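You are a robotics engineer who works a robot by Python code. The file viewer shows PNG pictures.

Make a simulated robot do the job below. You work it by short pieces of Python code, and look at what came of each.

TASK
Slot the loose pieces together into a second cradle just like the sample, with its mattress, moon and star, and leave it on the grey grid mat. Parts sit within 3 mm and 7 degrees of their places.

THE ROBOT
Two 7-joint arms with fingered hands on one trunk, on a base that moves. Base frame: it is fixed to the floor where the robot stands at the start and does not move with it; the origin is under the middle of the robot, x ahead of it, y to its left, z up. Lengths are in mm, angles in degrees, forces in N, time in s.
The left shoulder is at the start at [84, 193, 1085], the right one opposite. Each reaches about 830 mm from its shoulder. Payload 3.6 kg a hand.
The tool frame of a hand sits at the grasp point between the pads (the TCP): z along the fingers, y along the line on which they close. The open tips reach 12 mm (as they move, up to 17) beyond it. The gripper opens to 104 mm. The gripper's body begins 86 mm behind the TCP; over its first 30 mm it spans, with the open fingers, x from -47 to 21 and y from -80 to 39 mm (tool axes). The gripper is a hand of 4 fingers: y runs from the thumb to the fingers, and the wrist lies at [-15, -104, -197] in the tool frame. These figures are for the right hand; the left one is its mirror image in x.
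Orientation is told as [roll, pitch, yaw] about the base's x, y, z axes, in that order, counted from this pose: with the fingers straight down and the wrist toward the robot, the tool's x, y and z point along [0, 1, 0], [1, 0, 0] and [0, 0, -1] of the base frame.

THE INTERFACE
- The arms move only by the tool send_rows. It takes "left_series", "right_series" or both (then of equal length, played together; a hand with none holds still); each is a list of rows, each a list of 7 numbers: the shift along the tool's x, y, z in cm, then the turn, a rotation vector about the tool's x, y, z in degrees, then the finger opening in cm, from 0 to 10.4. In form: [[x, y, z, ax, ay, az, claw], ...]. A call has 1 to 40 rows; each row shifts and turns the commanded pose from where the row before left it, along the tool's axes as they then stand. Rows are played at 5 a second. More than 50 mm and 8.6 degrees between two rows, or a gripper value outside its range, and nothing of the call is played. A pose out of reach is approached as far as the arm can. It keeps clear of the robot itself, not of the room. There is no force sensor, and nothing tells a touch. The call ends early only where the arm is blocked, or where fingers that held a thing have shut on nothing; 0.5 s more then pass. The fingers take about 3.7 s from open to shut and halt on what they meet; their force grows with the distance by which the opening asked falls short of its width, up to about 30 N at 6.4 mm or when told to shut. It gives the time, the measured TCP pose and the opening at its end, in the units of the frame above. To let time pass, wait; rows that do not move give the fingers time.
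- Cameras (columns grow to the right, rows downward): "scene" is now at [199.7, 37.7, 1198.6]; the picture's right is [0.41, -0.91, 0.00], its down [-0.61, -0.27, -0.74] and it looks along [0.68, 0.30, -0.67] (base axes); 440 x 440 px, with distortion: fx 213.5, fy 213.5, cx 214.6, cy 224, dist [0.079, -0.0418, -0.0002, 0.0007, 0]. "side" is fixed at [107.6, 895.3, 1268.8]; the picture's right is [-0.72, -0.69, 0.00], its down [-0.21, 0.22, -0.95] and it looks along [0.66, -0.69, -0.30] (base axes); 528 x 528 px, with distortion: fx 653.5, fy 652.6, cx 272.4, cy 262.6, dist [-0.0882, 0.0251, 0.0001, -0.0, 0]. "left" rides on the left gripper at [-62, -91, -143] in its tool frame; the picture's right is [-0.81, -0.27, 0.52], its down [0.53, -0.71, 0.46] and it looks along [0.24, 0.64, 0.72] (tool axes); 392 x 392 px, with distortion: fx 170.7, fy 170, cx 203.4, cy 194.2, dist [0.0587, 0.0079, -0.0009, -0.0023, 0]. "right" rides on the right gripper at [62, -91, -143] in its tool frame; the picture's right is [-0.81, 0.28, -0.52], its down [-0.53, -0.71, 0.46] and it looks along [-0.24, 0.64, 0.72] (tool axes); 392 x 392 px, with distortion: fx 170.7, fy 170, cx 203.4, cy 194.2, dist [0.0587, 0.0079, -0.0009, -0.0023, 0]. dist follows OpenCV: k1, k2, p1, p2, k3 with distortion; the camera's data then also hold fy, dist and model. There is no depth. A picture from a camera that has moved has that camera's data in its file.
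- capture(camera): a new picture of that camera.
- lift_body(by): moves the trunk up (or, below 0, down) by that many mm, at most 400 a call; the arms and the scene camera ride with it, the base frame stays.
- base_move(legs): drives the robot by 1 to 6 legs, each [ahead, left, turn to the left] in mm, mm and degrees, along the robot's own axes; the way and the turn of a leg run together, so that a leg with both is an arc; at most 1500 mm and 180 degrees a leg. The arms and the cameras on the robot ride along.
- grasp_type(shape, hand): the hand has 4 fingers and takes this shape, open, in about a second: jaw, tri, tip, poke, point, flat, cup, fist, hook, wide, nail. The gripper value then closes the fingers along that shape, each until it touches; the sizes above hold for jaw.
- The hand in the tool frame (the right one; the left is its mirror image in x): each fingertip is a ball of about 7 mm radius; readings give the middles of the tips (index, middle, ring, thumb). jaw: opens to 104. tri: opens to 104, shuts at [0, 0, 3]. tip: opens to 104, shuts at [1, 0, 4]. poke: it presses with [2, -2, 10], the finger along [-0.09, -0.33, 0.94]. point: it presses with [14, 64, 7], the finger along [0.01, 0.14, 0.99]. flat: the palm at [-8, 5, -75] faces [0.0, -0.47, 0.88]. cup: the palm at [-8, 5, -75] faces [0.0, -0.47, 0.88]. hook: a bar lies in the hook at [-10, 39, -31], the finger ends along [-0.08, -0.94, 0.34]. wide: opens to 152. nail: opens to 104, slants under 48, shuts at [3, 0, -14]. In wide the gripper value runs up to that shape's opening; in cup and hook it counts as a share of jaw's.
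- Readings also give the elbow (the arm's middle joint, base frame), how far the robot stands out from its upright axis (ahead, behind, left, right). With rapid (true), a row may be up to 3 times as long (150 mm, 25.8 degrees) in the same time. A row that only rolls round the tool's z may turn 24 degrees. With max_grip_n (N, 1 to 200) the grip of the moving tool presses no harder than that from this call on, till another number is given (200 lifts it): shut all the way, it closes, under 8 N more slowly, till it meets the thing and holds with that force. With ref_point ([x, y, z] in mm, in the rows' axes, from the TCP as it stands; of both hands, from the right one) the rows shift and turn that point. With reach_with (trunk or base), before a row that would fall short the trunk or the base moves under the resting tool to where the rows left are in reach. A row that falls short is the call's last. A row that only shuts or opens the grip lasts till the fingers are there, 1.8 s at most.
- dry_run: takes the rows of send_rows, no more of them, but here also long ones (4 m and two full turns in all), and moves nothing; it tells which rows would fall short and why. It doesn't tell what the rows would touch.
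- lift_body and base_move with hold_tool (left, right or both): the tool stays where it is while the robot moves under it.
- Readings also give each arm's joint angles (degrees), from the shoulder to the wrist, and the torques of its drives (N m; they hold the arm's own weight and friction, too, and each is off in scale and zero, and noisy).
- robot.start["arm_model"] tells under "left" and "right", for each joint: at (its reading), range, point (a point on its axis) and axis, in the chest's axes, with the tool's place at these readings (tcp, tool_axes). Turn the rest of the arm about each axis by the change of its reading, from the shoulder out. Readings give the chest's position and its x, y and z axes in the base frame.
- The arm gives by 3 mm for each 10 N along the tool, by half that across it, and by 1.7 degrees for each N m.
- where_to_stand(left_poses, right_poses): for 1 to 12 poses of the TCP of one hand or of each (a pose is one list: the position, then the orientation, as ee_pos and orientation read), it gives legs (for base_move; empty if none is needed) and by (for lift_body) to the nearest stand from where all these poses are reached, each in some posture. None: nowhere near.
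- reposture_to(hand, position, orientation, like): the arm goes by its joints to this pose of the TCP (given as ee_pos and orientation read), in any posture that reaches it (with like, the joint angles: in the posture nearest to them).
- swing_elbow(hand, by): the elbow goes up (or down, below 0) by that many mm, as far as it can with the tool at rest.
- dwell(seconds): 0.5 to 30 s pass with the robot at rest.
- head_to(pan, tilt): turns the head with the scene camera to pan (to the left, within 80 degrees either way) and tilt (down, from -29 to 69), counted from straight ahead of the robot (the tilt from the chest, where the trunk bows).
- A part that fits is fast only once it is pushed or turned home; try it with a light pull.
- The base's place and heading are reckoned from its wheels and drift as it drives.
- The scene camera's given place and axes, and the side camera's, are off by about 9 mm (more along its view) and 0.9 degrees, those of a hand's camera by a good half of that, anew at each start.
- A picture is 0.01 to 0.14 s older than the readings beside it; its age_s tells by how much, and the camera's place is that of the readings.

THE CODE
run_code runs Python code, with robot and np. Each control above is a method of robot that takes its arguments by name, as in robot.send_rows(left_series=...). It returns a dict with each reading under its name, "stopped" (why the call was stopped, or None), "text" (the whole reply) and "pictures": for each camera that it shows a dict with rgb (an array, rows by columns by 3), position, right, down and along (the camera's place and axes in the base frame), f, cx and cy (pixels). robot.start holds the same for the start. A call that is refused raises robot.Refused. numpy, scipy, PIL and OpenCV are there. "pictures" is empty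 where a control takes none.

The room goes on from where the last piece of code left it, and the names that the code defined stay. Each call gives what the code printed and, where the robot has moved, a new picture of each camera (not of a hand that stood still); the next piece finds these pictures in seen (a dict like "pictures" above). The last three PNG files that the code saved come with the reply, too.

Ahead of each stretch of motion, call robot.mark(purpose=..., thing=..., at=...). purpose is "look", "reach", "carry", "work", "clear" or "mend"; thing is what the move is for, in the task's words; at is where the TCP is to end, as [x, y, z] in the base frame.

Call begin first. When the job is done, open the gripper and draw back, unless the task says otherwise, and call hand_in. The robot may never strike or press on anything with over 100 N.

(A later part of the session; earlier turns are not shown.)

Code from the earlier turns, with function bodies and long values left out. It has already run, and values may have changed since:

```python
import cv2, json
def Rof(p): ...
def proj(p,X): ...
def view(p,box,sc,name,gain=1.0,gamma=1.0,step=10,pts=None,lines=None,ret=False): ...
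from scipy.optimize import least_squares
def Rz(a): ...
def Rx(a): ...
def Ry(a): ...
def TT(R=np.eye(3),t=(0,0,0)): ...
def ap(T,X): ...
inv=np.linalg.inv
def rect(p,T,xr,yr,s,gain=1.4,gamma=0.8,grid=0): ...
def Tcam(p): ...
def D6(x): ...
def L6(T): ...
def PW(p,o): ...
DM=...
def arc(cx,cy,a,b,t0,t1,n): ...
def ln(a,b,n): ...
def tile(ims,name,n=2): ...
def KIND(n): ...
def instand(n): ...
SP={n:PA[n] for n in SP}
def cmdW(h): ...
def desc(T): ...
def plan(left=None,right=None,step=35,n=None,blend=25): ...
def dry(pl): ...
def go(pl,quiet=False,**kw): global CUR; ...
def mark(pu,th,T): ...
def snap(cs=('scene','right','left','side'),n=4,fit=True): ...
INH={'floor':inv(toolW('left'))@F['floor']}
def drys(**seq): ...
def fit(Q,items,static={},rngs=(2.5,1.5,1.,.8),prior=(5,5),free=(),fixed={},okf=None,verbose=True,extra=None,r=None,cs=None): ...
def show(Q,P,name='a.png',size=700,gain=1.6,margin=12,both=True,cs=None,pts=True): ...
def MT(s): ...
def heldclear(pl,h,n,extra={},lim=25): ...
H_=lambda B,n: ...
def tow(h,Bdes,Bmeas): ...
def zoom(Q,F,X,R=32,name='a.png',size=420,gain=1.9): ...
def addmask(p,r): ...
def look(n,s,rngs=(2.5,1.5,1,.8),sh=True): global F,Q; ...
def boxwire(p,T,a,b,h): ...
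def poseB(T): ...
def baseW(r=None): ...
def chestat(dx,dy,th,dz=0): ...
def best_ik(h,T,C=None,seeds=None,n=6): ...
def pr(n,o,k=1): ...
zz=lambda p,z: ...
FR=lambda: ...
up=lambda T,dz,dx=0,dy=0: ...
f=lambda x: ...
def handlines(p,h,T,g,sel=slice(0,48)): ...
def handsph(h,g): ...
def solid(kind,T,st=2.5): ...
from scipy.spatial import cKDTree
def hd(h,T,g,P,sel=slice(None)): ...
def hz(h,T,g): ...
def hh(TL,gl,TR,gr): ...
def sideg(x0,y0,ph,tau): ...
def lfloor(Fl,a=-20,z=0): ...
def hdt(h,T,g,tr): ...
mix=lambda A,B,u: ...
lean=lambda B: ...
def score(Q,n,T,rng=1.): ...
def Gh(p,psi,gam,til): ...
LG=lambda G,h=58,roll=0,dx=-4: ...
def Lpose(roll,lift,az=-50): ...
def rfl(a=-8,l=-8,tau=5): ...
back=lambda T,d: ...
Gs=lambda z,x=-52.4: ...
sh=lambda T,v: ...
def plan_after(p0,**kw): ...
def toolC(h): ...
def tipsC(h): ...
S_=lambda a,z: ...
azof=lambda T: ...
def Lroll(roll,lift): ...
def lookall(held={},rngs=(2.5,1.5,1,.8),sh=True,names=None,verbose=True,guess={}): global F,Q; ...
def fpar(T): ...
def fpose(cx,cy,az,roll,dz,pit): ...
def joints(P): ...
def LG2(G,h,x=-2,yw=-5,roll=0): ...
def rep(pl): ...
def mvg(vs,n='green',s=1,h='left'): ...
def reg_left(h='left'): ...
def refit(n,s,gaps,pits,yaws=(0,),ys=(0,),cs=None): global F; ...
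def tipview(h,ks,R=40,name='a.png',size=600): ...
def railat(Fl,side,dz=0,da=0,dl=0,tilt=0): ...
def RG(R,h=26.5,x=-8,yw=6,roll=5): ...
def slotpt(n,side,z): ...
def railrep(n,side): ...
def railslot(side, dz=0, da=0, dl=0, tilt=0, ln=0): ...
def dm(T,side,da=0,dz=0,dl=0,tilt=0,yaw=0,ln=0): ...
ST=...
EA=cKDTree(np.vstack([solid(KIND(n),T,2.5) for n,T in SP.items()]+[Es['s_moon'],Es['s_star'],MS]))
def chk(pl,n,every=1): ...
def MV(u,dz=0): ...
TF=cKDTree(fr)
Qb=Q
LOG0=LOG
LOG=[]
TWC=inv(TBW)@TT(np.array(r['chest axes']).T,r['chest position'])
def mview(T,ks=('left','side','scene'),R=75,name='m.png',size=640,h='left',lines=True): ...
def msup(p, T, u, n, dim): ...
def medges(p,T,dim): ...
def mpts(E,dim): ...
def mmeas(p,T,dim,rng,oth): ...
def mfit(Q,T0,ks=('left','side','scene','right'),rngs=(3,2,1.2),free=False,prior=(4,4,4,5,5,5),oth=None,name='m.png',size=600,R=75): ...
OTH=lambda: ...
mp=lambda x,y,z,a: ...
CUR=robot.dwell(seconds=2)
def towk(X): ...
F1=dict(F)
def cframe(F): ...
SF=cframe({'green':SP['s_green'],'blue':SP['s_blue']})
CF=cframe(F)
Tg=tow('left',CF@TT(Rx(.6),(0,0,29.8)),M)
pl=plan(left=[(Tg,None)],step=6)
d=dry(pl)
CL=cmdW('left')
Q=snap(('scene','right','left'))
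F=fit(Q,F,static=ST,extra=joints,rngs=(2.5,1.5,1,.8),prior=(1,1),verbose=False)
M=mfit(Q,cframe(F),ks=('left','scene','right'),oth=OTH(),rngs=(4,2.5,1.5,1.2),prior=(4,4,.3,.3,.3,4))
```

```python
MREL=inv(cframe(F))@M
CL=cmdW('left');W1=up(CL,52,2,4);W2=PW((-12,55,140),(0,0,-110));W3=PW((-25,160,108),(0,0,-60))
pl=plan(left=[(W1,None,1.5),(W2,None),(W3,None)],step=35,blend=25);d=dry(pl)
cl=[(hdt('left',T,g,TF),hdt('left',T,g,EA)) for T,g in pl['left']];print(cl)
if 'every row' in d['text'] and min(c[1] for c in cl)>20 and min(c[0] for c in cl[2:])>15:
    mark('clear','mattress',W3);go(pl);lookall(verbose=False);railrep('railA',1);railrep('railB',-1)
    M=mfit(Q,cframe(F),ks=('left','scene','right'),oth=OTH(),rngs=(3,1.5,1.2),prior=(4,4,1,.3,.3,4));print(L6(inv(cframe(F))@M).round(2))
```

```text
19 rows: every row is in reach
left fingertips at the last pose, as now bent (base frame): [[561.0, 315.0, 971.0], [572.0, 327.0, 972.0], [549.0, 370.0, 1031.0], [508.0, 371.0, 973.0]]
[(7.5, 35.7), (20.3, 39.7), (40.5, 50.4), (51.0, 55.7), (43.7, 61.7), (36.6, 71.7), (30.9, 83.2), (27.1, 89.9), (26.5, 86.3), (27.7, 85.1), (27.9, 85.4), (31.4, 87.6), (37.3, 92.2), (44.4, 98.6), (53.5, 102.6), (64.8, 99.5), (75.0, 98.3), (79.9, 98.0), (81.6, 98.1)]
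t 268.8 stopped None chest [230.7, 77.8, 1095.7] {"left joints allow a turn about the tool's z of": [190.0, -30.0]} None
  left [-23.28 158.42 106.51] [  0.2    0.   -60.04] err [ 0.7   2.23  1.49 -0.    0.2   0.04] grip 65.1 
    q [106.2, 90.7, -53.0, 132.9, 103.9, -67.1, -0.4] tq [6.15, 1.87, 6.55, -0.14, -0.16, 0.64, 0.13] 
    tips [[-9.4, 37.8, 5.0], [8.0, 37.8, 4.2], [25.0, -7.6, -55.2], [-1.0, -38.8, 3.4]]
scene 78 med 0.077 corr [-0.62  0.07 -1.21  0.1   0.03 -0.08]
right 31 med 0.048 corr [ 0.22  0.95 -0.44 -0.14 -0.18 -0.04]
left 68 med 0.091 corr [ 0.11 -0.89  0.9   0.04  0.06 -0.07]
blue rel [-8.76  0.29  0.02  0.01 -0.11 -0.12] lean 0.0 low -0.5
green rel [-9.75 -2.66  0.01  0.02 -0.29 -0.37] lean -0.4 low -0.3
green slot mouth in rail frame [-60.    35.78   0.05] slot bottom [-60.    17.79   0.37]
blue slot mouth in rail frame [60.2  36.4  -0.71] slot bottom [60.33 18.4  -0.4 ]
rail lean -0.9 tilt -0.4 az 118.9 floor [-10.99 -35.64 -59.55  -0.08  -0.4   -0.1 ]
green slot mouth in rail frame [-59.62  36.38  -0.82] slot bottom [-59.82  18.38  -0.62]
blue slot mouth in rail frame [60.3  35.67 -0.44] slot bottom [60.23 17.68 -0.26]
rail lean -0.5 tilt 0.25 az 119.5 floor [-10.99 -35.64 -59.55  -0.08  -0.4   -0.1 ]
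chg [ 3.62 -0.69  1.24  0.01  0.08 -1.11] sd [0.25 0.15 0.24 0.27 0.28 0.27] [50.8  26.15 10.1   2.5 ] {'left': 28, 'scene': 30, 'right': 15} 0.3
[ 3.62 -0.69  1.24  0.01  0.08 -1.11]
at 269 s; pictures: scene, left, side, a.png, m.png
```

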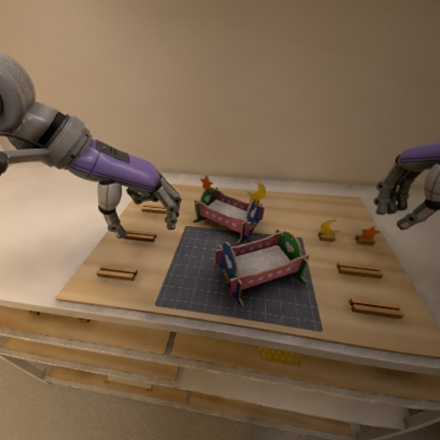

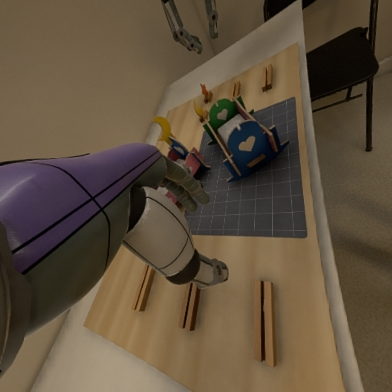

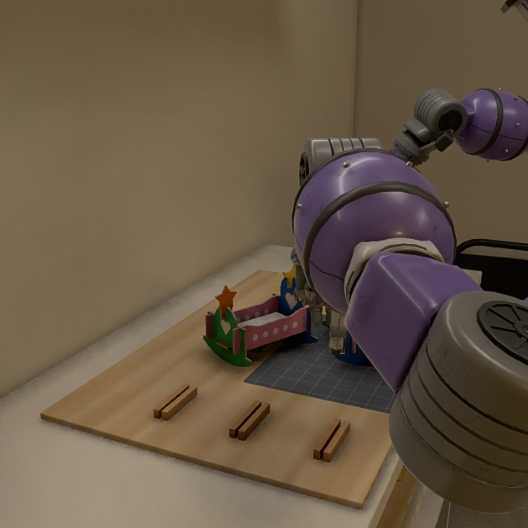

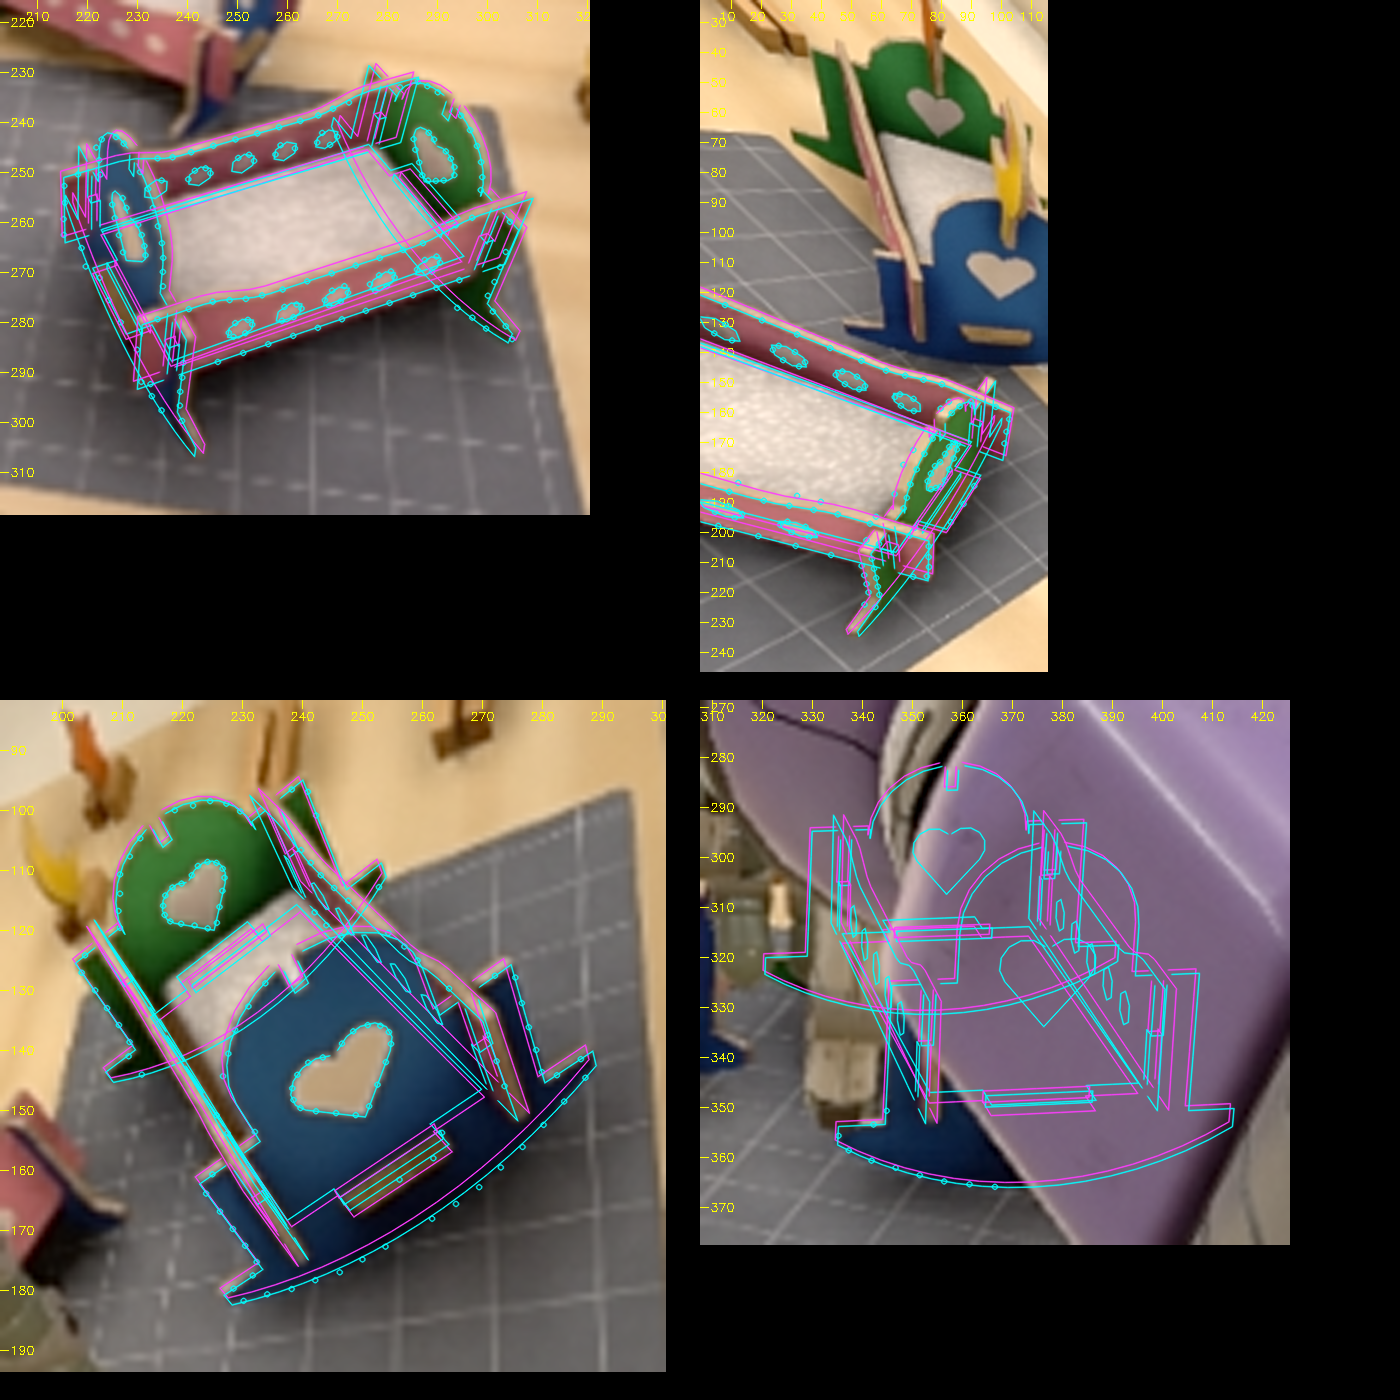

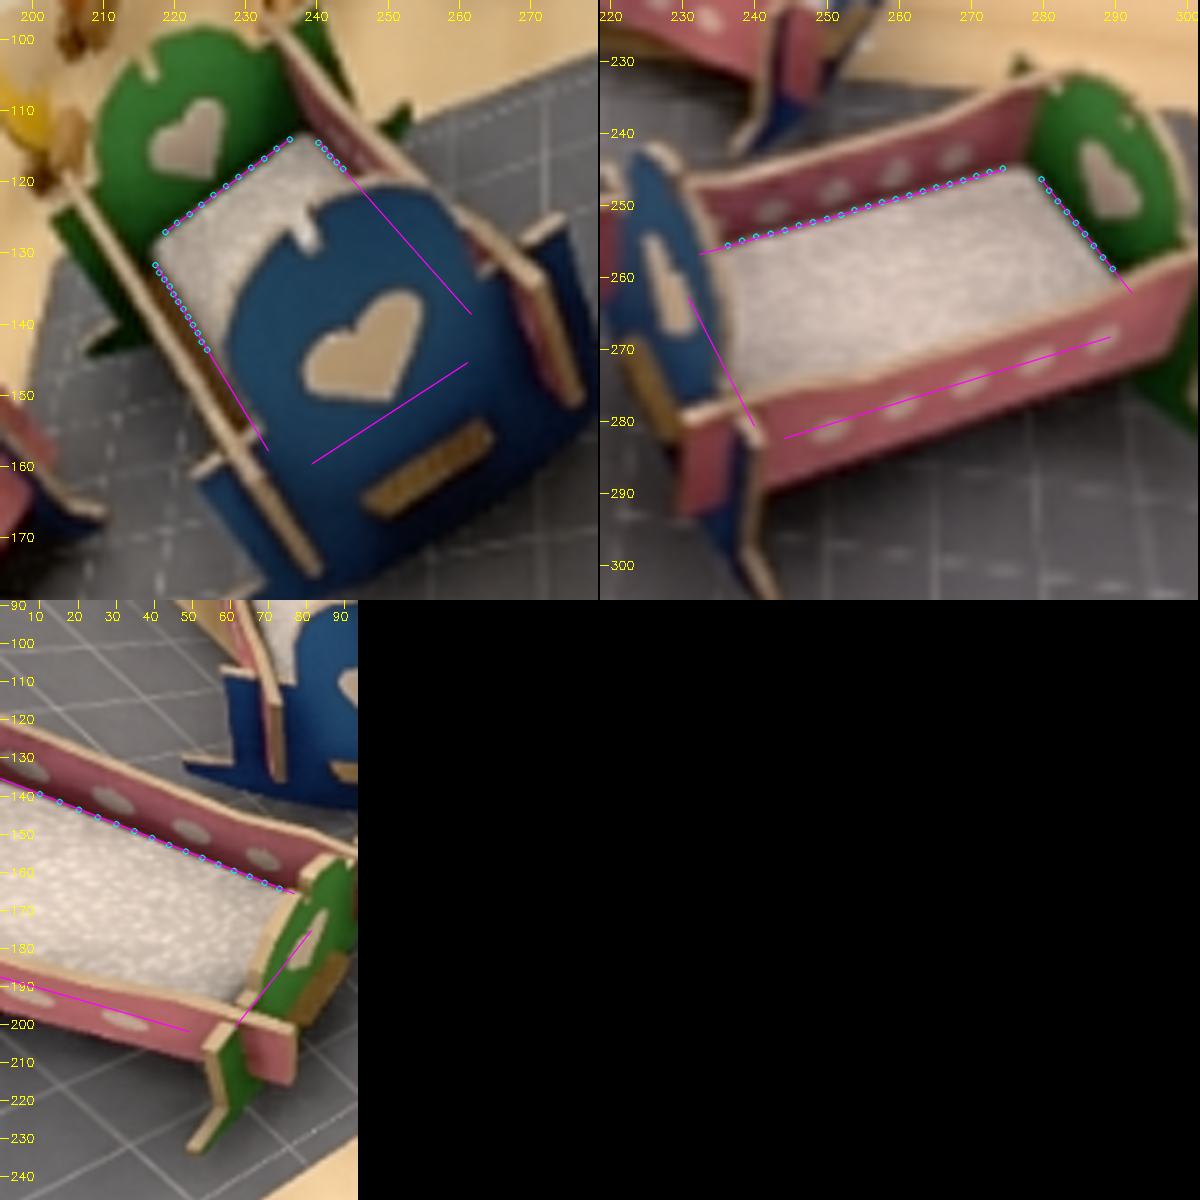

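```python
def mfit2(V,T0,oth,dim0,rngs=(3,1.8,1.2)):
    T=T0;dim=np.array(dim0,float)
    for rng in rngs:
        Es=[(p,mmeas(p,T,dim,rng*(.6 if p['cam']=='scene' else 1),oth)) for p in V];Es=[(p,E) for p,E in Es if len(E)]
        def f(x):
            d=dim0+np.r_[x[6:9],0];return np.concatenate([((proj(p,ap(T0@D6(x[:6]),mpts(E,d)[0]))-E[:,7:9])*E[:,9:11]).sum(1)/.25 for p,E in Es]+[x[:6]/[5,5,.05,.2,.1,5],x[6:]/[5,5,2]])
        s=least_squares(f,np.zeros(9),loss='soft_l1');T=T0@D6(s.x[:6]);dim=dim0+np.r_[s.x[6:9],0]
    print('pose',s.x[:6].round(2),'dim',dim.round(2),'sd',np.sqrt(np.diag(inv(s.jac.T@s.jac))).round(2),[(p['cam'],len(E),int(((E[:,0]==1)&(E[:,1]==1)).sum()),int(((E[:,0]==1)&(E[:,1]==-1)).sum())) for p,E in Es],np.median(np.abs(s.fun)).round(2));return T,dim
Lp=LOG[-2];Qp=dict(Lp['p']);Fp=fit(Qp,F,static=ST,extra=joints,prior=(.2,.2),verbose=False,r=Lp['r']);addmask(Qp['left'],Lp['r'])
d0=np.array([52.4,26.15,11.2,2.5])
mfit2([Qp['left'],Q['left'],Q['scene'],Q['right']],cframe(F)@TT(t=(0,0,0)),OTH(),d0)
mfit2([Qb['right'],Qb['left'],Qb['scene'],Q['right'],Q['scene'],Q['side']],SF,OTH(),d0)
print(SF[2,3],cframe(F)[2,3])
for n in('green','blue'): print(n,L6(inv(cframe(F))@F[n]).round(2),L6(inv(SF)@SP['s_'+n]).round(2))
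```

```text
pose [ 1.88 -0.66  0.    0.02  0.08 -0.93] dim [52.38 26.04 11.51  2.5 ] sd [0.13 0.06 0.05 0.19 0.12 0.13 0.14 0.13 0.21] [('left', 30, 0, 10), ('left', 26, 11, 0), ('scene', 30, 9, 0), ('right', 15, 0, 0)] 0.27
pose [ 0.02  0.35  0.   -0.26  0.02  0.41] dim [52.35 25.9  12.08  2.5 ] sd [0.18 3.55 0.05 0.31 0.1  0.25 0.31 3.55 0.23] [('right', 26, 11, 0), ('left', 20, 0, 9), ('scene', 28, 6, 0), ('right', 13, 11, 0), ('scene', 28, 7, 0), ('side', 22, 0, 4)] 0.45
27.785077464655835 27.812713240804356
green [ 60.3    0.01 -28.2   69.87 -68.92 -68.59] [ 59.86  -0.05 -28.2   69.25  69.4   69.19]
blue [-60.2   -0.01 -28.2   69.67 -68.46 -68.57] [-59.87   0.05 -28.2   69.23  69.37  69.53]
at 269 s; pictures: none, as the robot has not moved
```

```python
F['floor']=F1['floor']
XF=np.array([[0,1,0],[0,0,1],[1,0,0.]]).T
TMo=TT(XF,(107.8,-184,-.4));TSt=TT(XF,(107.8,-259,-.4))
def cands(T,hc=28,n=6):
    o=[];X=ap(T,[(0,hc,0)])[0];seenp=set()
    for i,L in enumerate(LOG0+LOG):
        for k,p in L['p'].items():
            key=(k,)+tuple(np.round(p['position']/12))
            cc=(X-p['position'])@Rof(p).T
            if key in seenp or cc[2]<50 or np.hypot(*cc[:2])/cc[2]>1.3: continue
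            U=proj(p,ap(T,[(-25,hc-25,0),(25,hc-25,0),(25,hc+25,0),(-25,hc+25,0)]))
            if U.min()<2 or U.max()>p['rgb'].shape[0]-3: continue
            if 'Z' not in p: addmask(p,L['r'])
            G=proj(p,ap(T,[(x,hc+y,0) for x in(-20,0,20) for y in(-20,0,20)])).round().astype(int)
            if (p['Z'][G[:,1],G[:,0]]<np.linalg.norm(X-p['position'])).any(): continue
            seenp.add(key);o.append((cv2.contourArea(U.astype(np.float32)),i,k))
    o.sort(reverse=True);print([(round(a),i,k) for a,i,k in o[:n]]);return [(LOG0+LOG)[i]['p'][k] for a,i,k in o[:n]]
def rects(T,V,name,xr=(-35,35),yr=(-5,65)):
    tile([rect(p,T@TT(t=(0,0,1.57*np.sign(ap(inv(T),p['position'])[2]))),xr,yr,8,1.5,.85,grid=10) for p in V],name,3)
VM=cands(TMo);rects(TMo,VM,'a.png');VS=cands(TSt);rects(TSt,VS,'b.png')
XS=np.array([[-1,0,0],[0,0,1],[0,1,0.]]).T
TsM=SF@TT(XS,(-59.87,0,83-28.2));TsS=SF@TT(XS,(59.87,0,64-28.2))
VsM=cands(TsM,n=3);VsS=cands(TsS,n=3)
tile([rect(p,T@TT(t=(0,0,1.57*np.sign(ap(inv(T),p['position'])[2]))),(-35,35),(-5,65),8,1.5,.85,grid=10) for T,V in((TsM,VsM),(TsS,VsS)) for p in V],'c.png',3)
```

```text
[(1944, 40, 'right'), (1453, 31, 'right'), (1265, 85, 'right'), (977, 76, 'right'), (917, 84, 'right'), (747, 74, 'right')]
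[(885, 92, 'right'), (879, 41, 'right'), (536, 19, 'left'), (497, 96, 'scene'), (466, 44, 'right'), (456, 66, 'left')]
[(2383, 14, 'right'), (2307, 42, 'left'), (1812, 13, 'left')]
[(4783, 25, 'left'), (2382, 18, 'left'), (2282, 16, 'left')]
at 269 s; pictures: a.png, b.png, c.png
```

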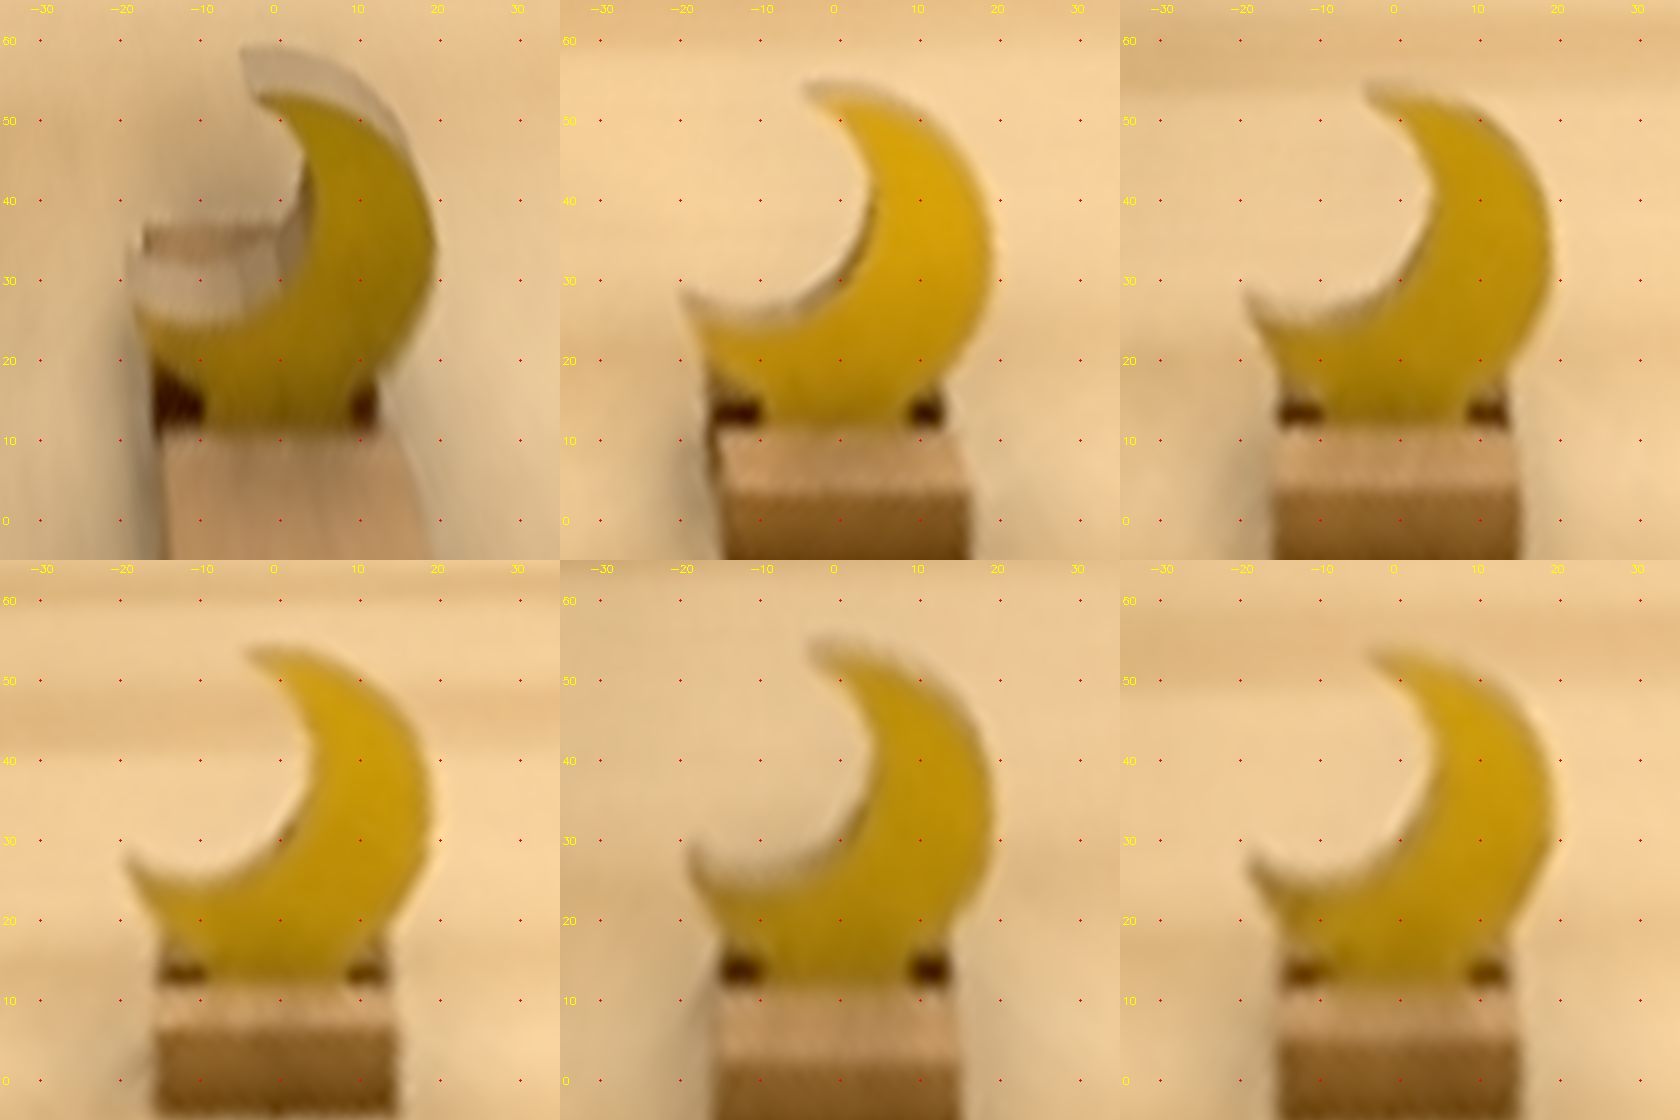

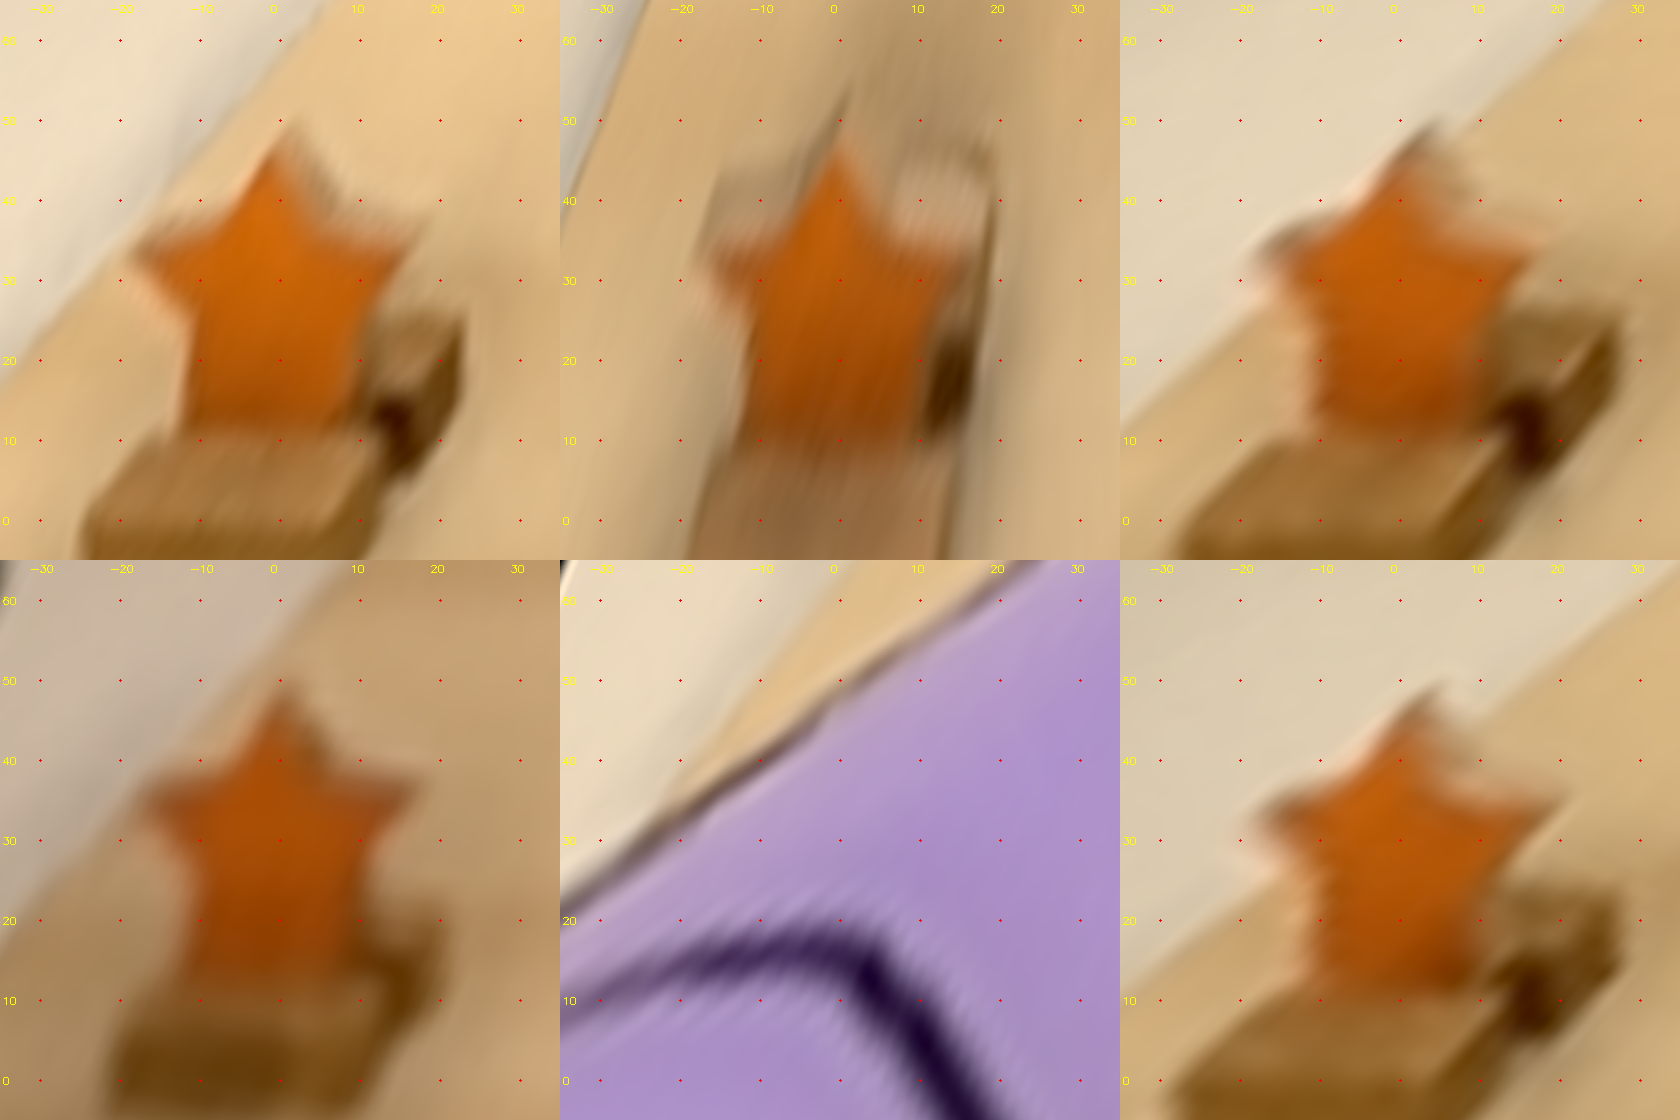

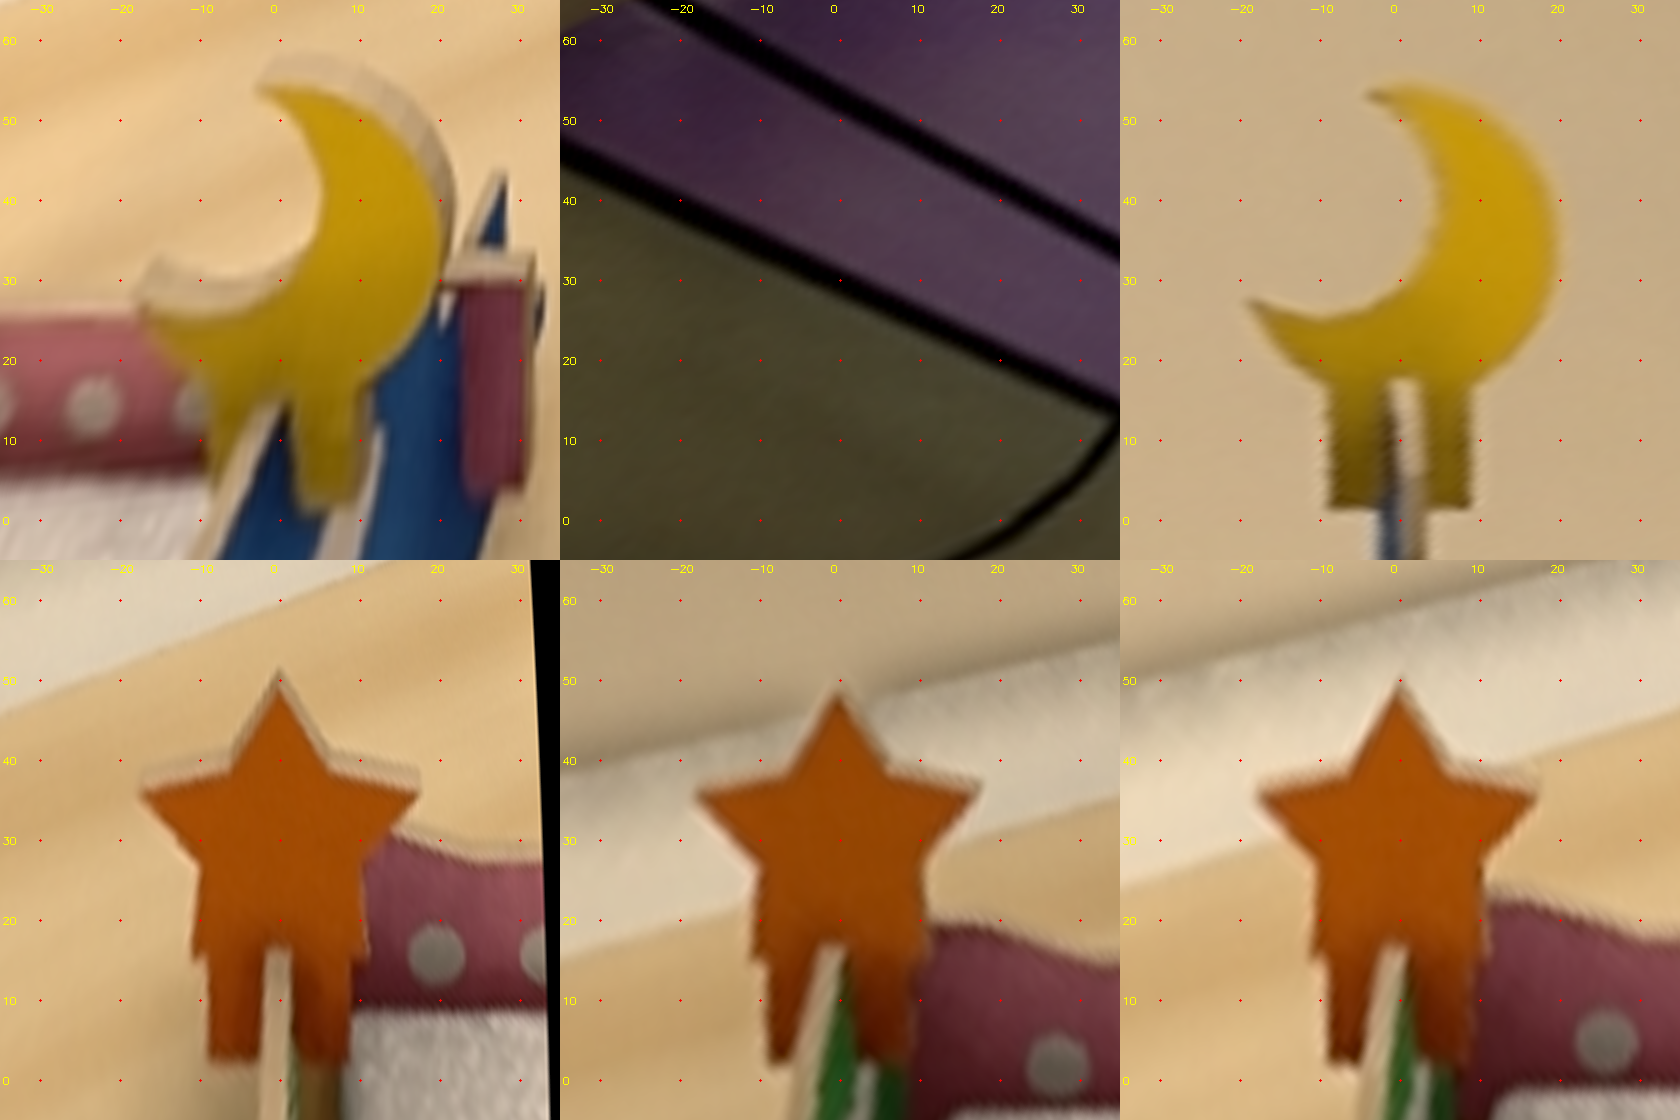

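```python
DM.update(mR=19.7,mc=33.5,ix=-10.5,iy=39.2,ir=15.3,st=9.,sR=18.9,sr=10.2,sc=28.2)
def chains2(kind,D):
    st=D['st'];e=1.7
    stem=lambda h:[(ln((-st,h),(-st,0),2),0,'stem'),(ln((-st,0),(-e-1,0),1),0,'foot'),(np.array([(-e,1),(-e,8),(e,8),(e,1)]),2,''),(ln((e+1,0),(st,0),1),0,'foot'),(ln((st,0),(st,h),2),0,'stem')]
    if kind=='moon':
        R,c,ix,iy,r=[D[k] for k in('mR','mc','ix','iy','ir')];d=np.hypot(ix,iy-c);a0=np.degrees(np.arctan2(iy-c,ix));al=np.degrees(np.arccos((R*R+d*d-r*r)/2/R/d));be=180-np.degrees(np.arccos((r*r+d*d-R*R)/2/r/d));s0=np.degrees(np.arcsin(st/R));h=c-np.sqrt(R*R-st*st)
        return stem(h)+[(arc(0,c,R,R,-90+s0,a0-al,11),0,'out'),(arc(ix,iy,r,r,a0-be,a0+be-360,9),0,'in'),(arc(0,c,R,R,a0+al,270-s0,3),0,'out')]
    R,r,c=D['sR'],D['sr'],D['sc'];P=[((R if i%2==0 else r)*np.cos(np.radians(-54+36*i)),c+(R if i%2==0 else r)*np.sin(np.radians(-54+36*i))) for i in range(9)]
    return stem(P[0][1])+[(ln(a,b,2),0,'pt') for a,b in zip(P,P[1:])]
def fitV(V,n,T,free=(),st=False):
    q={i:dict(p,cam='side') for i,p in enumerate(V)};P=fit(q,{n:T},free=free,okf=instand if st else None,fixed={} if st else SP,prior=(2,.3 if len(V)<3 else 2));return P[n],q
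T,q=fitV([VsS[0],VsS[1],VsS[2]],'star',TsS@TT(t=(0,2.3,0)),free=('st','sR','sr','sc'));DM.update({k:float(fit.D[k]) for k in('st','sR','sr','sc')});SST=T;print('star in sample',L6(inv(SF@TT(XS,(59.87,0,-28.2)))@T));show(q,{'star':T},'a.png',size=500)
T,q=fitV([VsM[0],VsM[2],Q['scene'],Qb['scene'],Qb['right']],'moon',TsM@TT(t=(0,1.3,0)),free=('mR','mc','ix','iy','ir'));DM.update({k:float(fit.D[k]) for k in('mR','mc','ix','iy','ir')});SMO=T;print('moon in sample',L6(inv(SF@TT(XS,(-59.87,0,-28.2)))@T));show(q,{'moon':T},'b.png',size=500)
TMo,q=fitV(VM+[Q['scene'],Q['left'],Qp['left']],'moon',TMo,st=True);show(q,{'moon':TMo},'c.png',size=360)
TSt,q=fitV([VS[i] for i in(0,1,2,3,5)]+[Qp['left']],'star',TSt,st=True)
```

```text
star [149.44  88.77  66.16] chg [-0.11  0.08  0.19 -0.44 -0.21  0.24] sd [0.05 0.4  0.31 0.59 0.25 0.13] {0: (27, 0.6), 1: (19, 0.7), 2: (19, 0.7)}
{'st': (8.97, 0.05), 'sR': (19.08, 0.12), 'sr': (10.64, 0.06), 'sc': (27.54, 0.43)}
star in sample [-0.11 66.38  0.19 -0.44 -0.21  0.24]
moon [ 96.54 -18.82  83.75] chg [-0.01  0.05  0.05 -0.25  0.35  0.21] sd [0.09 0.08 0.14 0.23 0.27 0.27] {0: (23, 0.7), 1: (24, 0.4), 2: (14, 1.0), 3: (17, 1.0), 4: (18, 0.5)}
{'mR': (20.04, 0.08), 'mc': (32.83, 0.12), 'ix': (-10.07, 0.26), 'iy': (39.01, 0.19), 'ir': (15.12, 0.2)}
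moon in sample [-0.01 84.35  0.05 -0.25  0.35  0.21]
moon [ 107.59 -183.85    0.08] chg [ 0.15  0.48 -0.21  0.36  0.23  1.35] sd [0.3  0.1  0.09 0.14 0.17 0.48] {0: (18, 0.9), 1: (15, 1.1), 2: (13, 0.5), 3: (14, 0.5), 4: (13, 0.5), 5: (14, 0.7), 6: (10, 1.2), 7: (6, 0.1), 8: (13, 0.8)}
star [ 107.86 -260.26    0.16] chg [-1.26  0.56  0.06 -0.67  0.21 -1.16] sd [0.27 0.25 0.22 0.41 0.24 0.47] {0: (12, 1.1), 1: (14, 0.7), 2: (10, 0.8), 3: (8, 1.6), 4: (9, 0.5), 5: (16, 0.5)}
at 269 s; pictures: a.png, b.png, c.png
```

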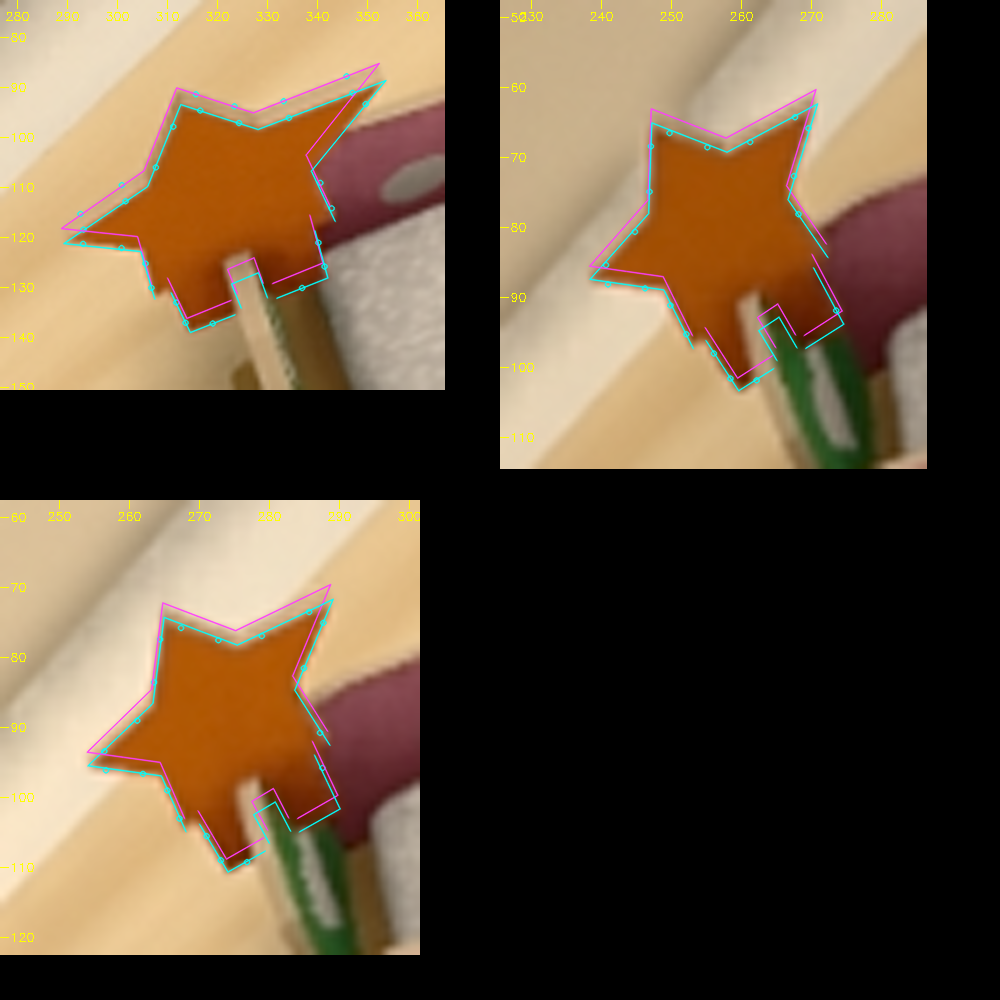

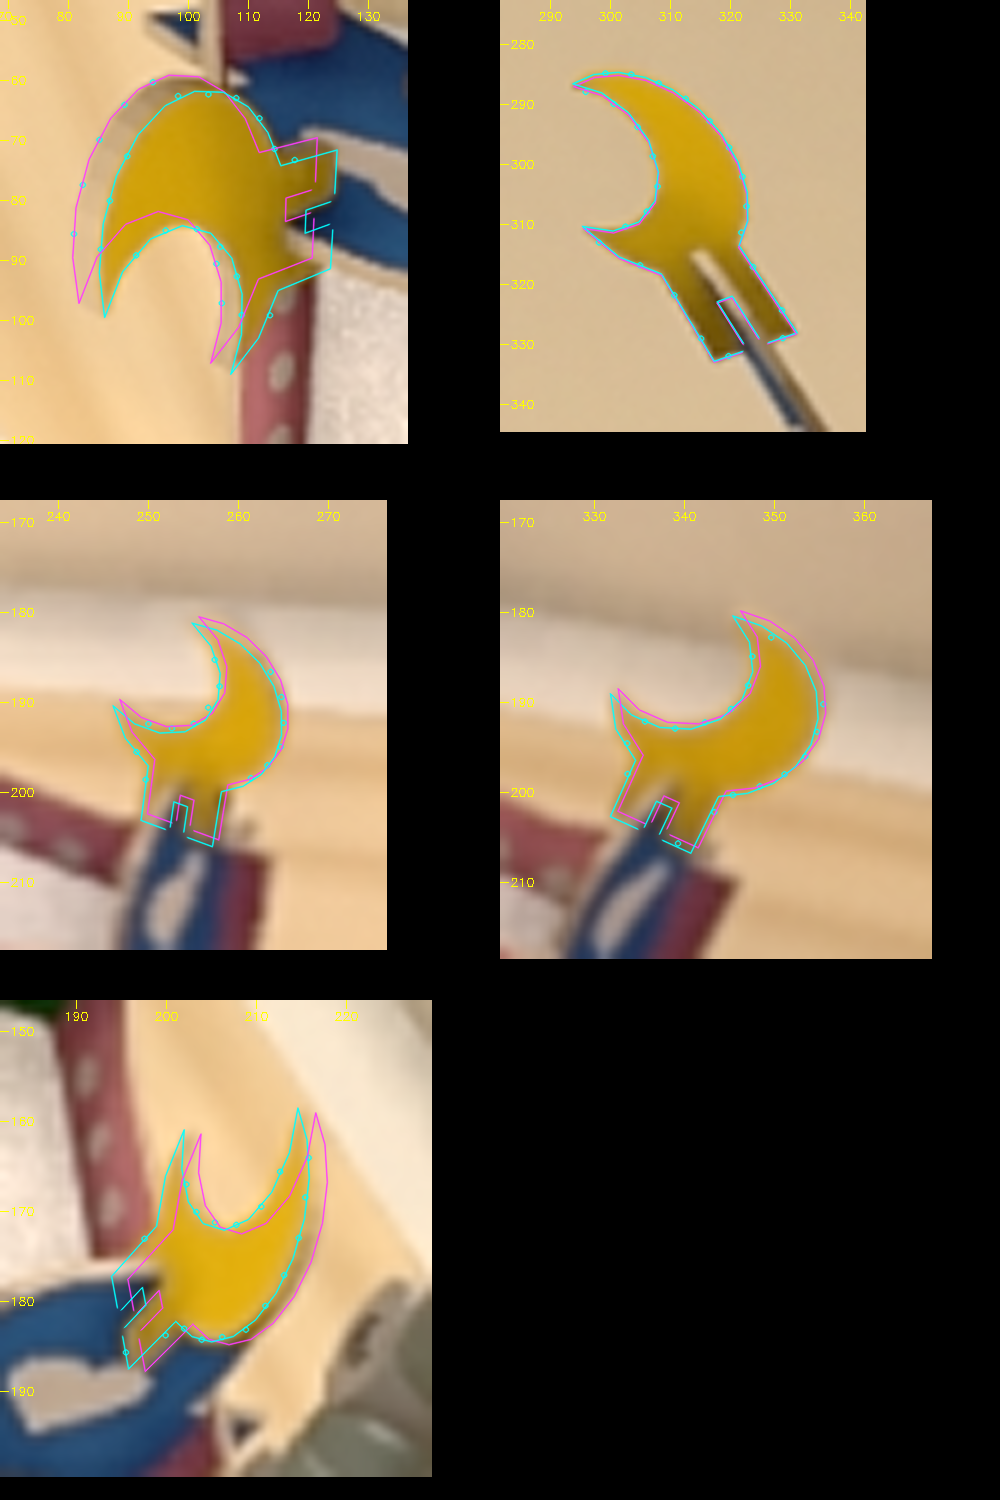

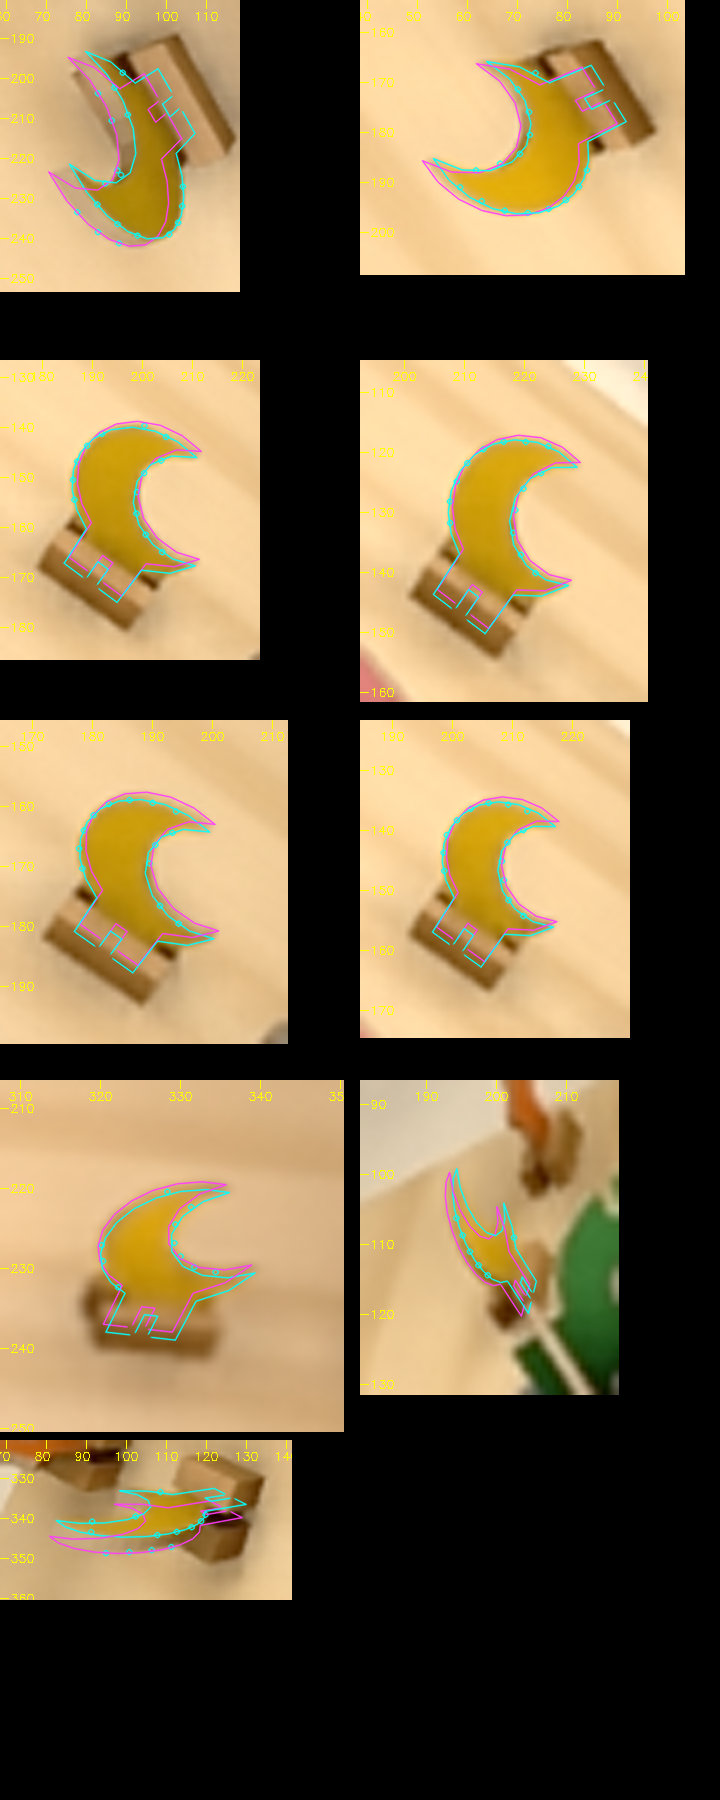

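```python
TMo=TT(XF,(107.7,-184.4,-.2));TSt=TT(XF,(107.7,-259.6,-.2))
_handsph0=handsph
def handsph(h,g):
    L=_handsph0(h,g).copy();s=-1 if h=='left' else 1;K=np.array([(-25,-7,-55),(-28,8,-38),(-32,30,-38),(-36,24,-80.)])*[s,1,1]
    L[24:36,:3]=np.array([np.interp(np.linspace(0,3,12),range(4),K[:,i]) for i in range(3)]).T;L[24:32,3]=8.5;return L
def GT(G,cx,cy,roll,yw=2): return G@TT(Rz(roll),(cx,cy,0))@TT(Ry(yw))@TT(np.array([[1,0,0],[0,0,1],[0,-1,0.]]).T)@TT(t=(0,1.1,-3.3))
def topat(b,dz=0,da=0,dl=0):
    C=cframe(F);B=F[b];y=B[:3,1];x=-B[:3,2]*np.sign(B[:3,2]@C[:3,0]);return TT(np.c_[x,y,np.cross(x,y)],B[:3,3])@TT(t=(da,(84.4 if b=='blue' else 66.3)+dz,dl))
fr=np.vstack([solid(KIND(n),F[n],2.) for n in F]);TF=cKDTree(fr)
SMP=np.vstack([solid(KIND(n),T,2.5) for n,T in SP.items()]+[solid('moon',SMO,2.5),solid('star',SST,2.5)]);EA=cKDTree(SMP);TST=cKDTree(solid('star',TSt,2.))
qRn=np.array(CUR['right_joint angles'])
for ro,cx,cy in((25,4.7,24),(35,6.3,26.3),(42,7.5,28)):
    G=GT(TMo,cx,cy,ro);print(ro,desc(G),ap(inv(TMo)@G,[(8.5,6,4),(-8.5,6,4),(0,-8,3)]).round(1).tolist(),'star',hdt('right',G,20,TST),'low',hz('right',G,20))
    pr(' pick',best_ik('right',G,TWC,[qRn]))
    for dz in(25,0):
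        P_=GT(topat('blue',dz),cx,cy,ro,4);pr(' place',best_ik('right',P_,TWC,[qRn]));print('   ',hdt('right',P_,2,TF),hdt('right',P_,20,EA),hh(toolC('left'),65,P_,20))
    drys(right=[up(G,50),G,up(G,60),GT(topat('blue',25),cx,cy,ro,5),GT(topat('blue',0),cx,cy,ro,5)])
G=GT(TSt,0,30.3,0);drys(right=[up(G,50),G,up(G,60),GT(topat('green',25),0,30.3,0,8),GT(topat('green',0),0,30.3,0,8)]);print(hdt('right',GT(topat('green',0),0,30.3,0,4),20,EA))
```

```text
25 [ 108.8  -181.06   26.81] [24.99 -0.85  1.81] [[12.9, 27.1, 6.8], [-2.5, 19.9, 7.4], [4.4, 24.2, -6.9]] star 17.6 low (11.8, 12)
 pick err 0 m 36 [ 117.   41.  -84.   93. -100.   48. -136.] el [-246. -426.  190.] wr [   5. -281.  198.]
 place err 0 m 30 [ 122.   27.  -72.  114.  -91.   62. -133.] el [-193. -374.  219.] wr [ -80. -122.  305.]
    20.6 81.9 (52.6, (6, 2))
 place err 0 m 29 [ 121.   28.  -75.  115.  -94.   59. -133.] el [-196. -377.  210.] wr [ -80. -122.  280.]
    -2.2 73.7 (51.6, (6, 5))
    every row is in reach
35 [ 108.8  -179.96   28.83] [34.98 -1.15  1.64] [[13.9, 30.7, 6.8], [-0.1, 21.0, 7.4], [5.9, 26.4, -6.9]] star 12.0 low (12.6, 12)
 pick err 0 m 29 [ 110.   42.  -77.   90.  -92.   45. -143.] el [-257. -430.  165.] wr [   5. -308.  180.]
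 place err 0 m 32 [ 116.   29.  -68.  112.  -86.   59. -136.] el [-201. -382.  190.] wr [ -66. -145.  287.]
    21.1 76.4 (53.5, (6, 2))
 place err 0 m 31 [ 114.   30.  -71.  113.  -88.   56. -137.] el [-205. -385.  180.] wr [ -66. -145.  262.]
    -2.8 66.6 (53.8, (6, 3))
    every row is in reach
42 [ 108.8  -179.08   30.28] [41.98 -1.34  1.49] [[14.5, 33.3, 6.8], [1.8, 22.0, 7.4], [7.1, 28.1, -6.9]] star 8.2 low (13.3, 12)
 pick err 0 m 25 [ 101.   42.  -65.   88.  -89.   46. -147.] el [-264. -426.  131.] wr [   5. -325.  164.]
 place err 0 m 33 [ 110.   29.  -64.  111.  -84.   58. -138.] el [-207. -383.  163.] wr [ -58. -159.  271.]
    21.8 71.8 (54.1, (6, 2))
 place err 0 m 32 [ 108.   30.  -66.  112.  -85.   55. -139.] el [-212. -385.  152.] wr [ -58. -159.  246.]
    -2.3 61.8 (54.3, (6, 2))
    every row is in reach
    every row is in reach
39.0
at 269 s; pictures: scene, side
```

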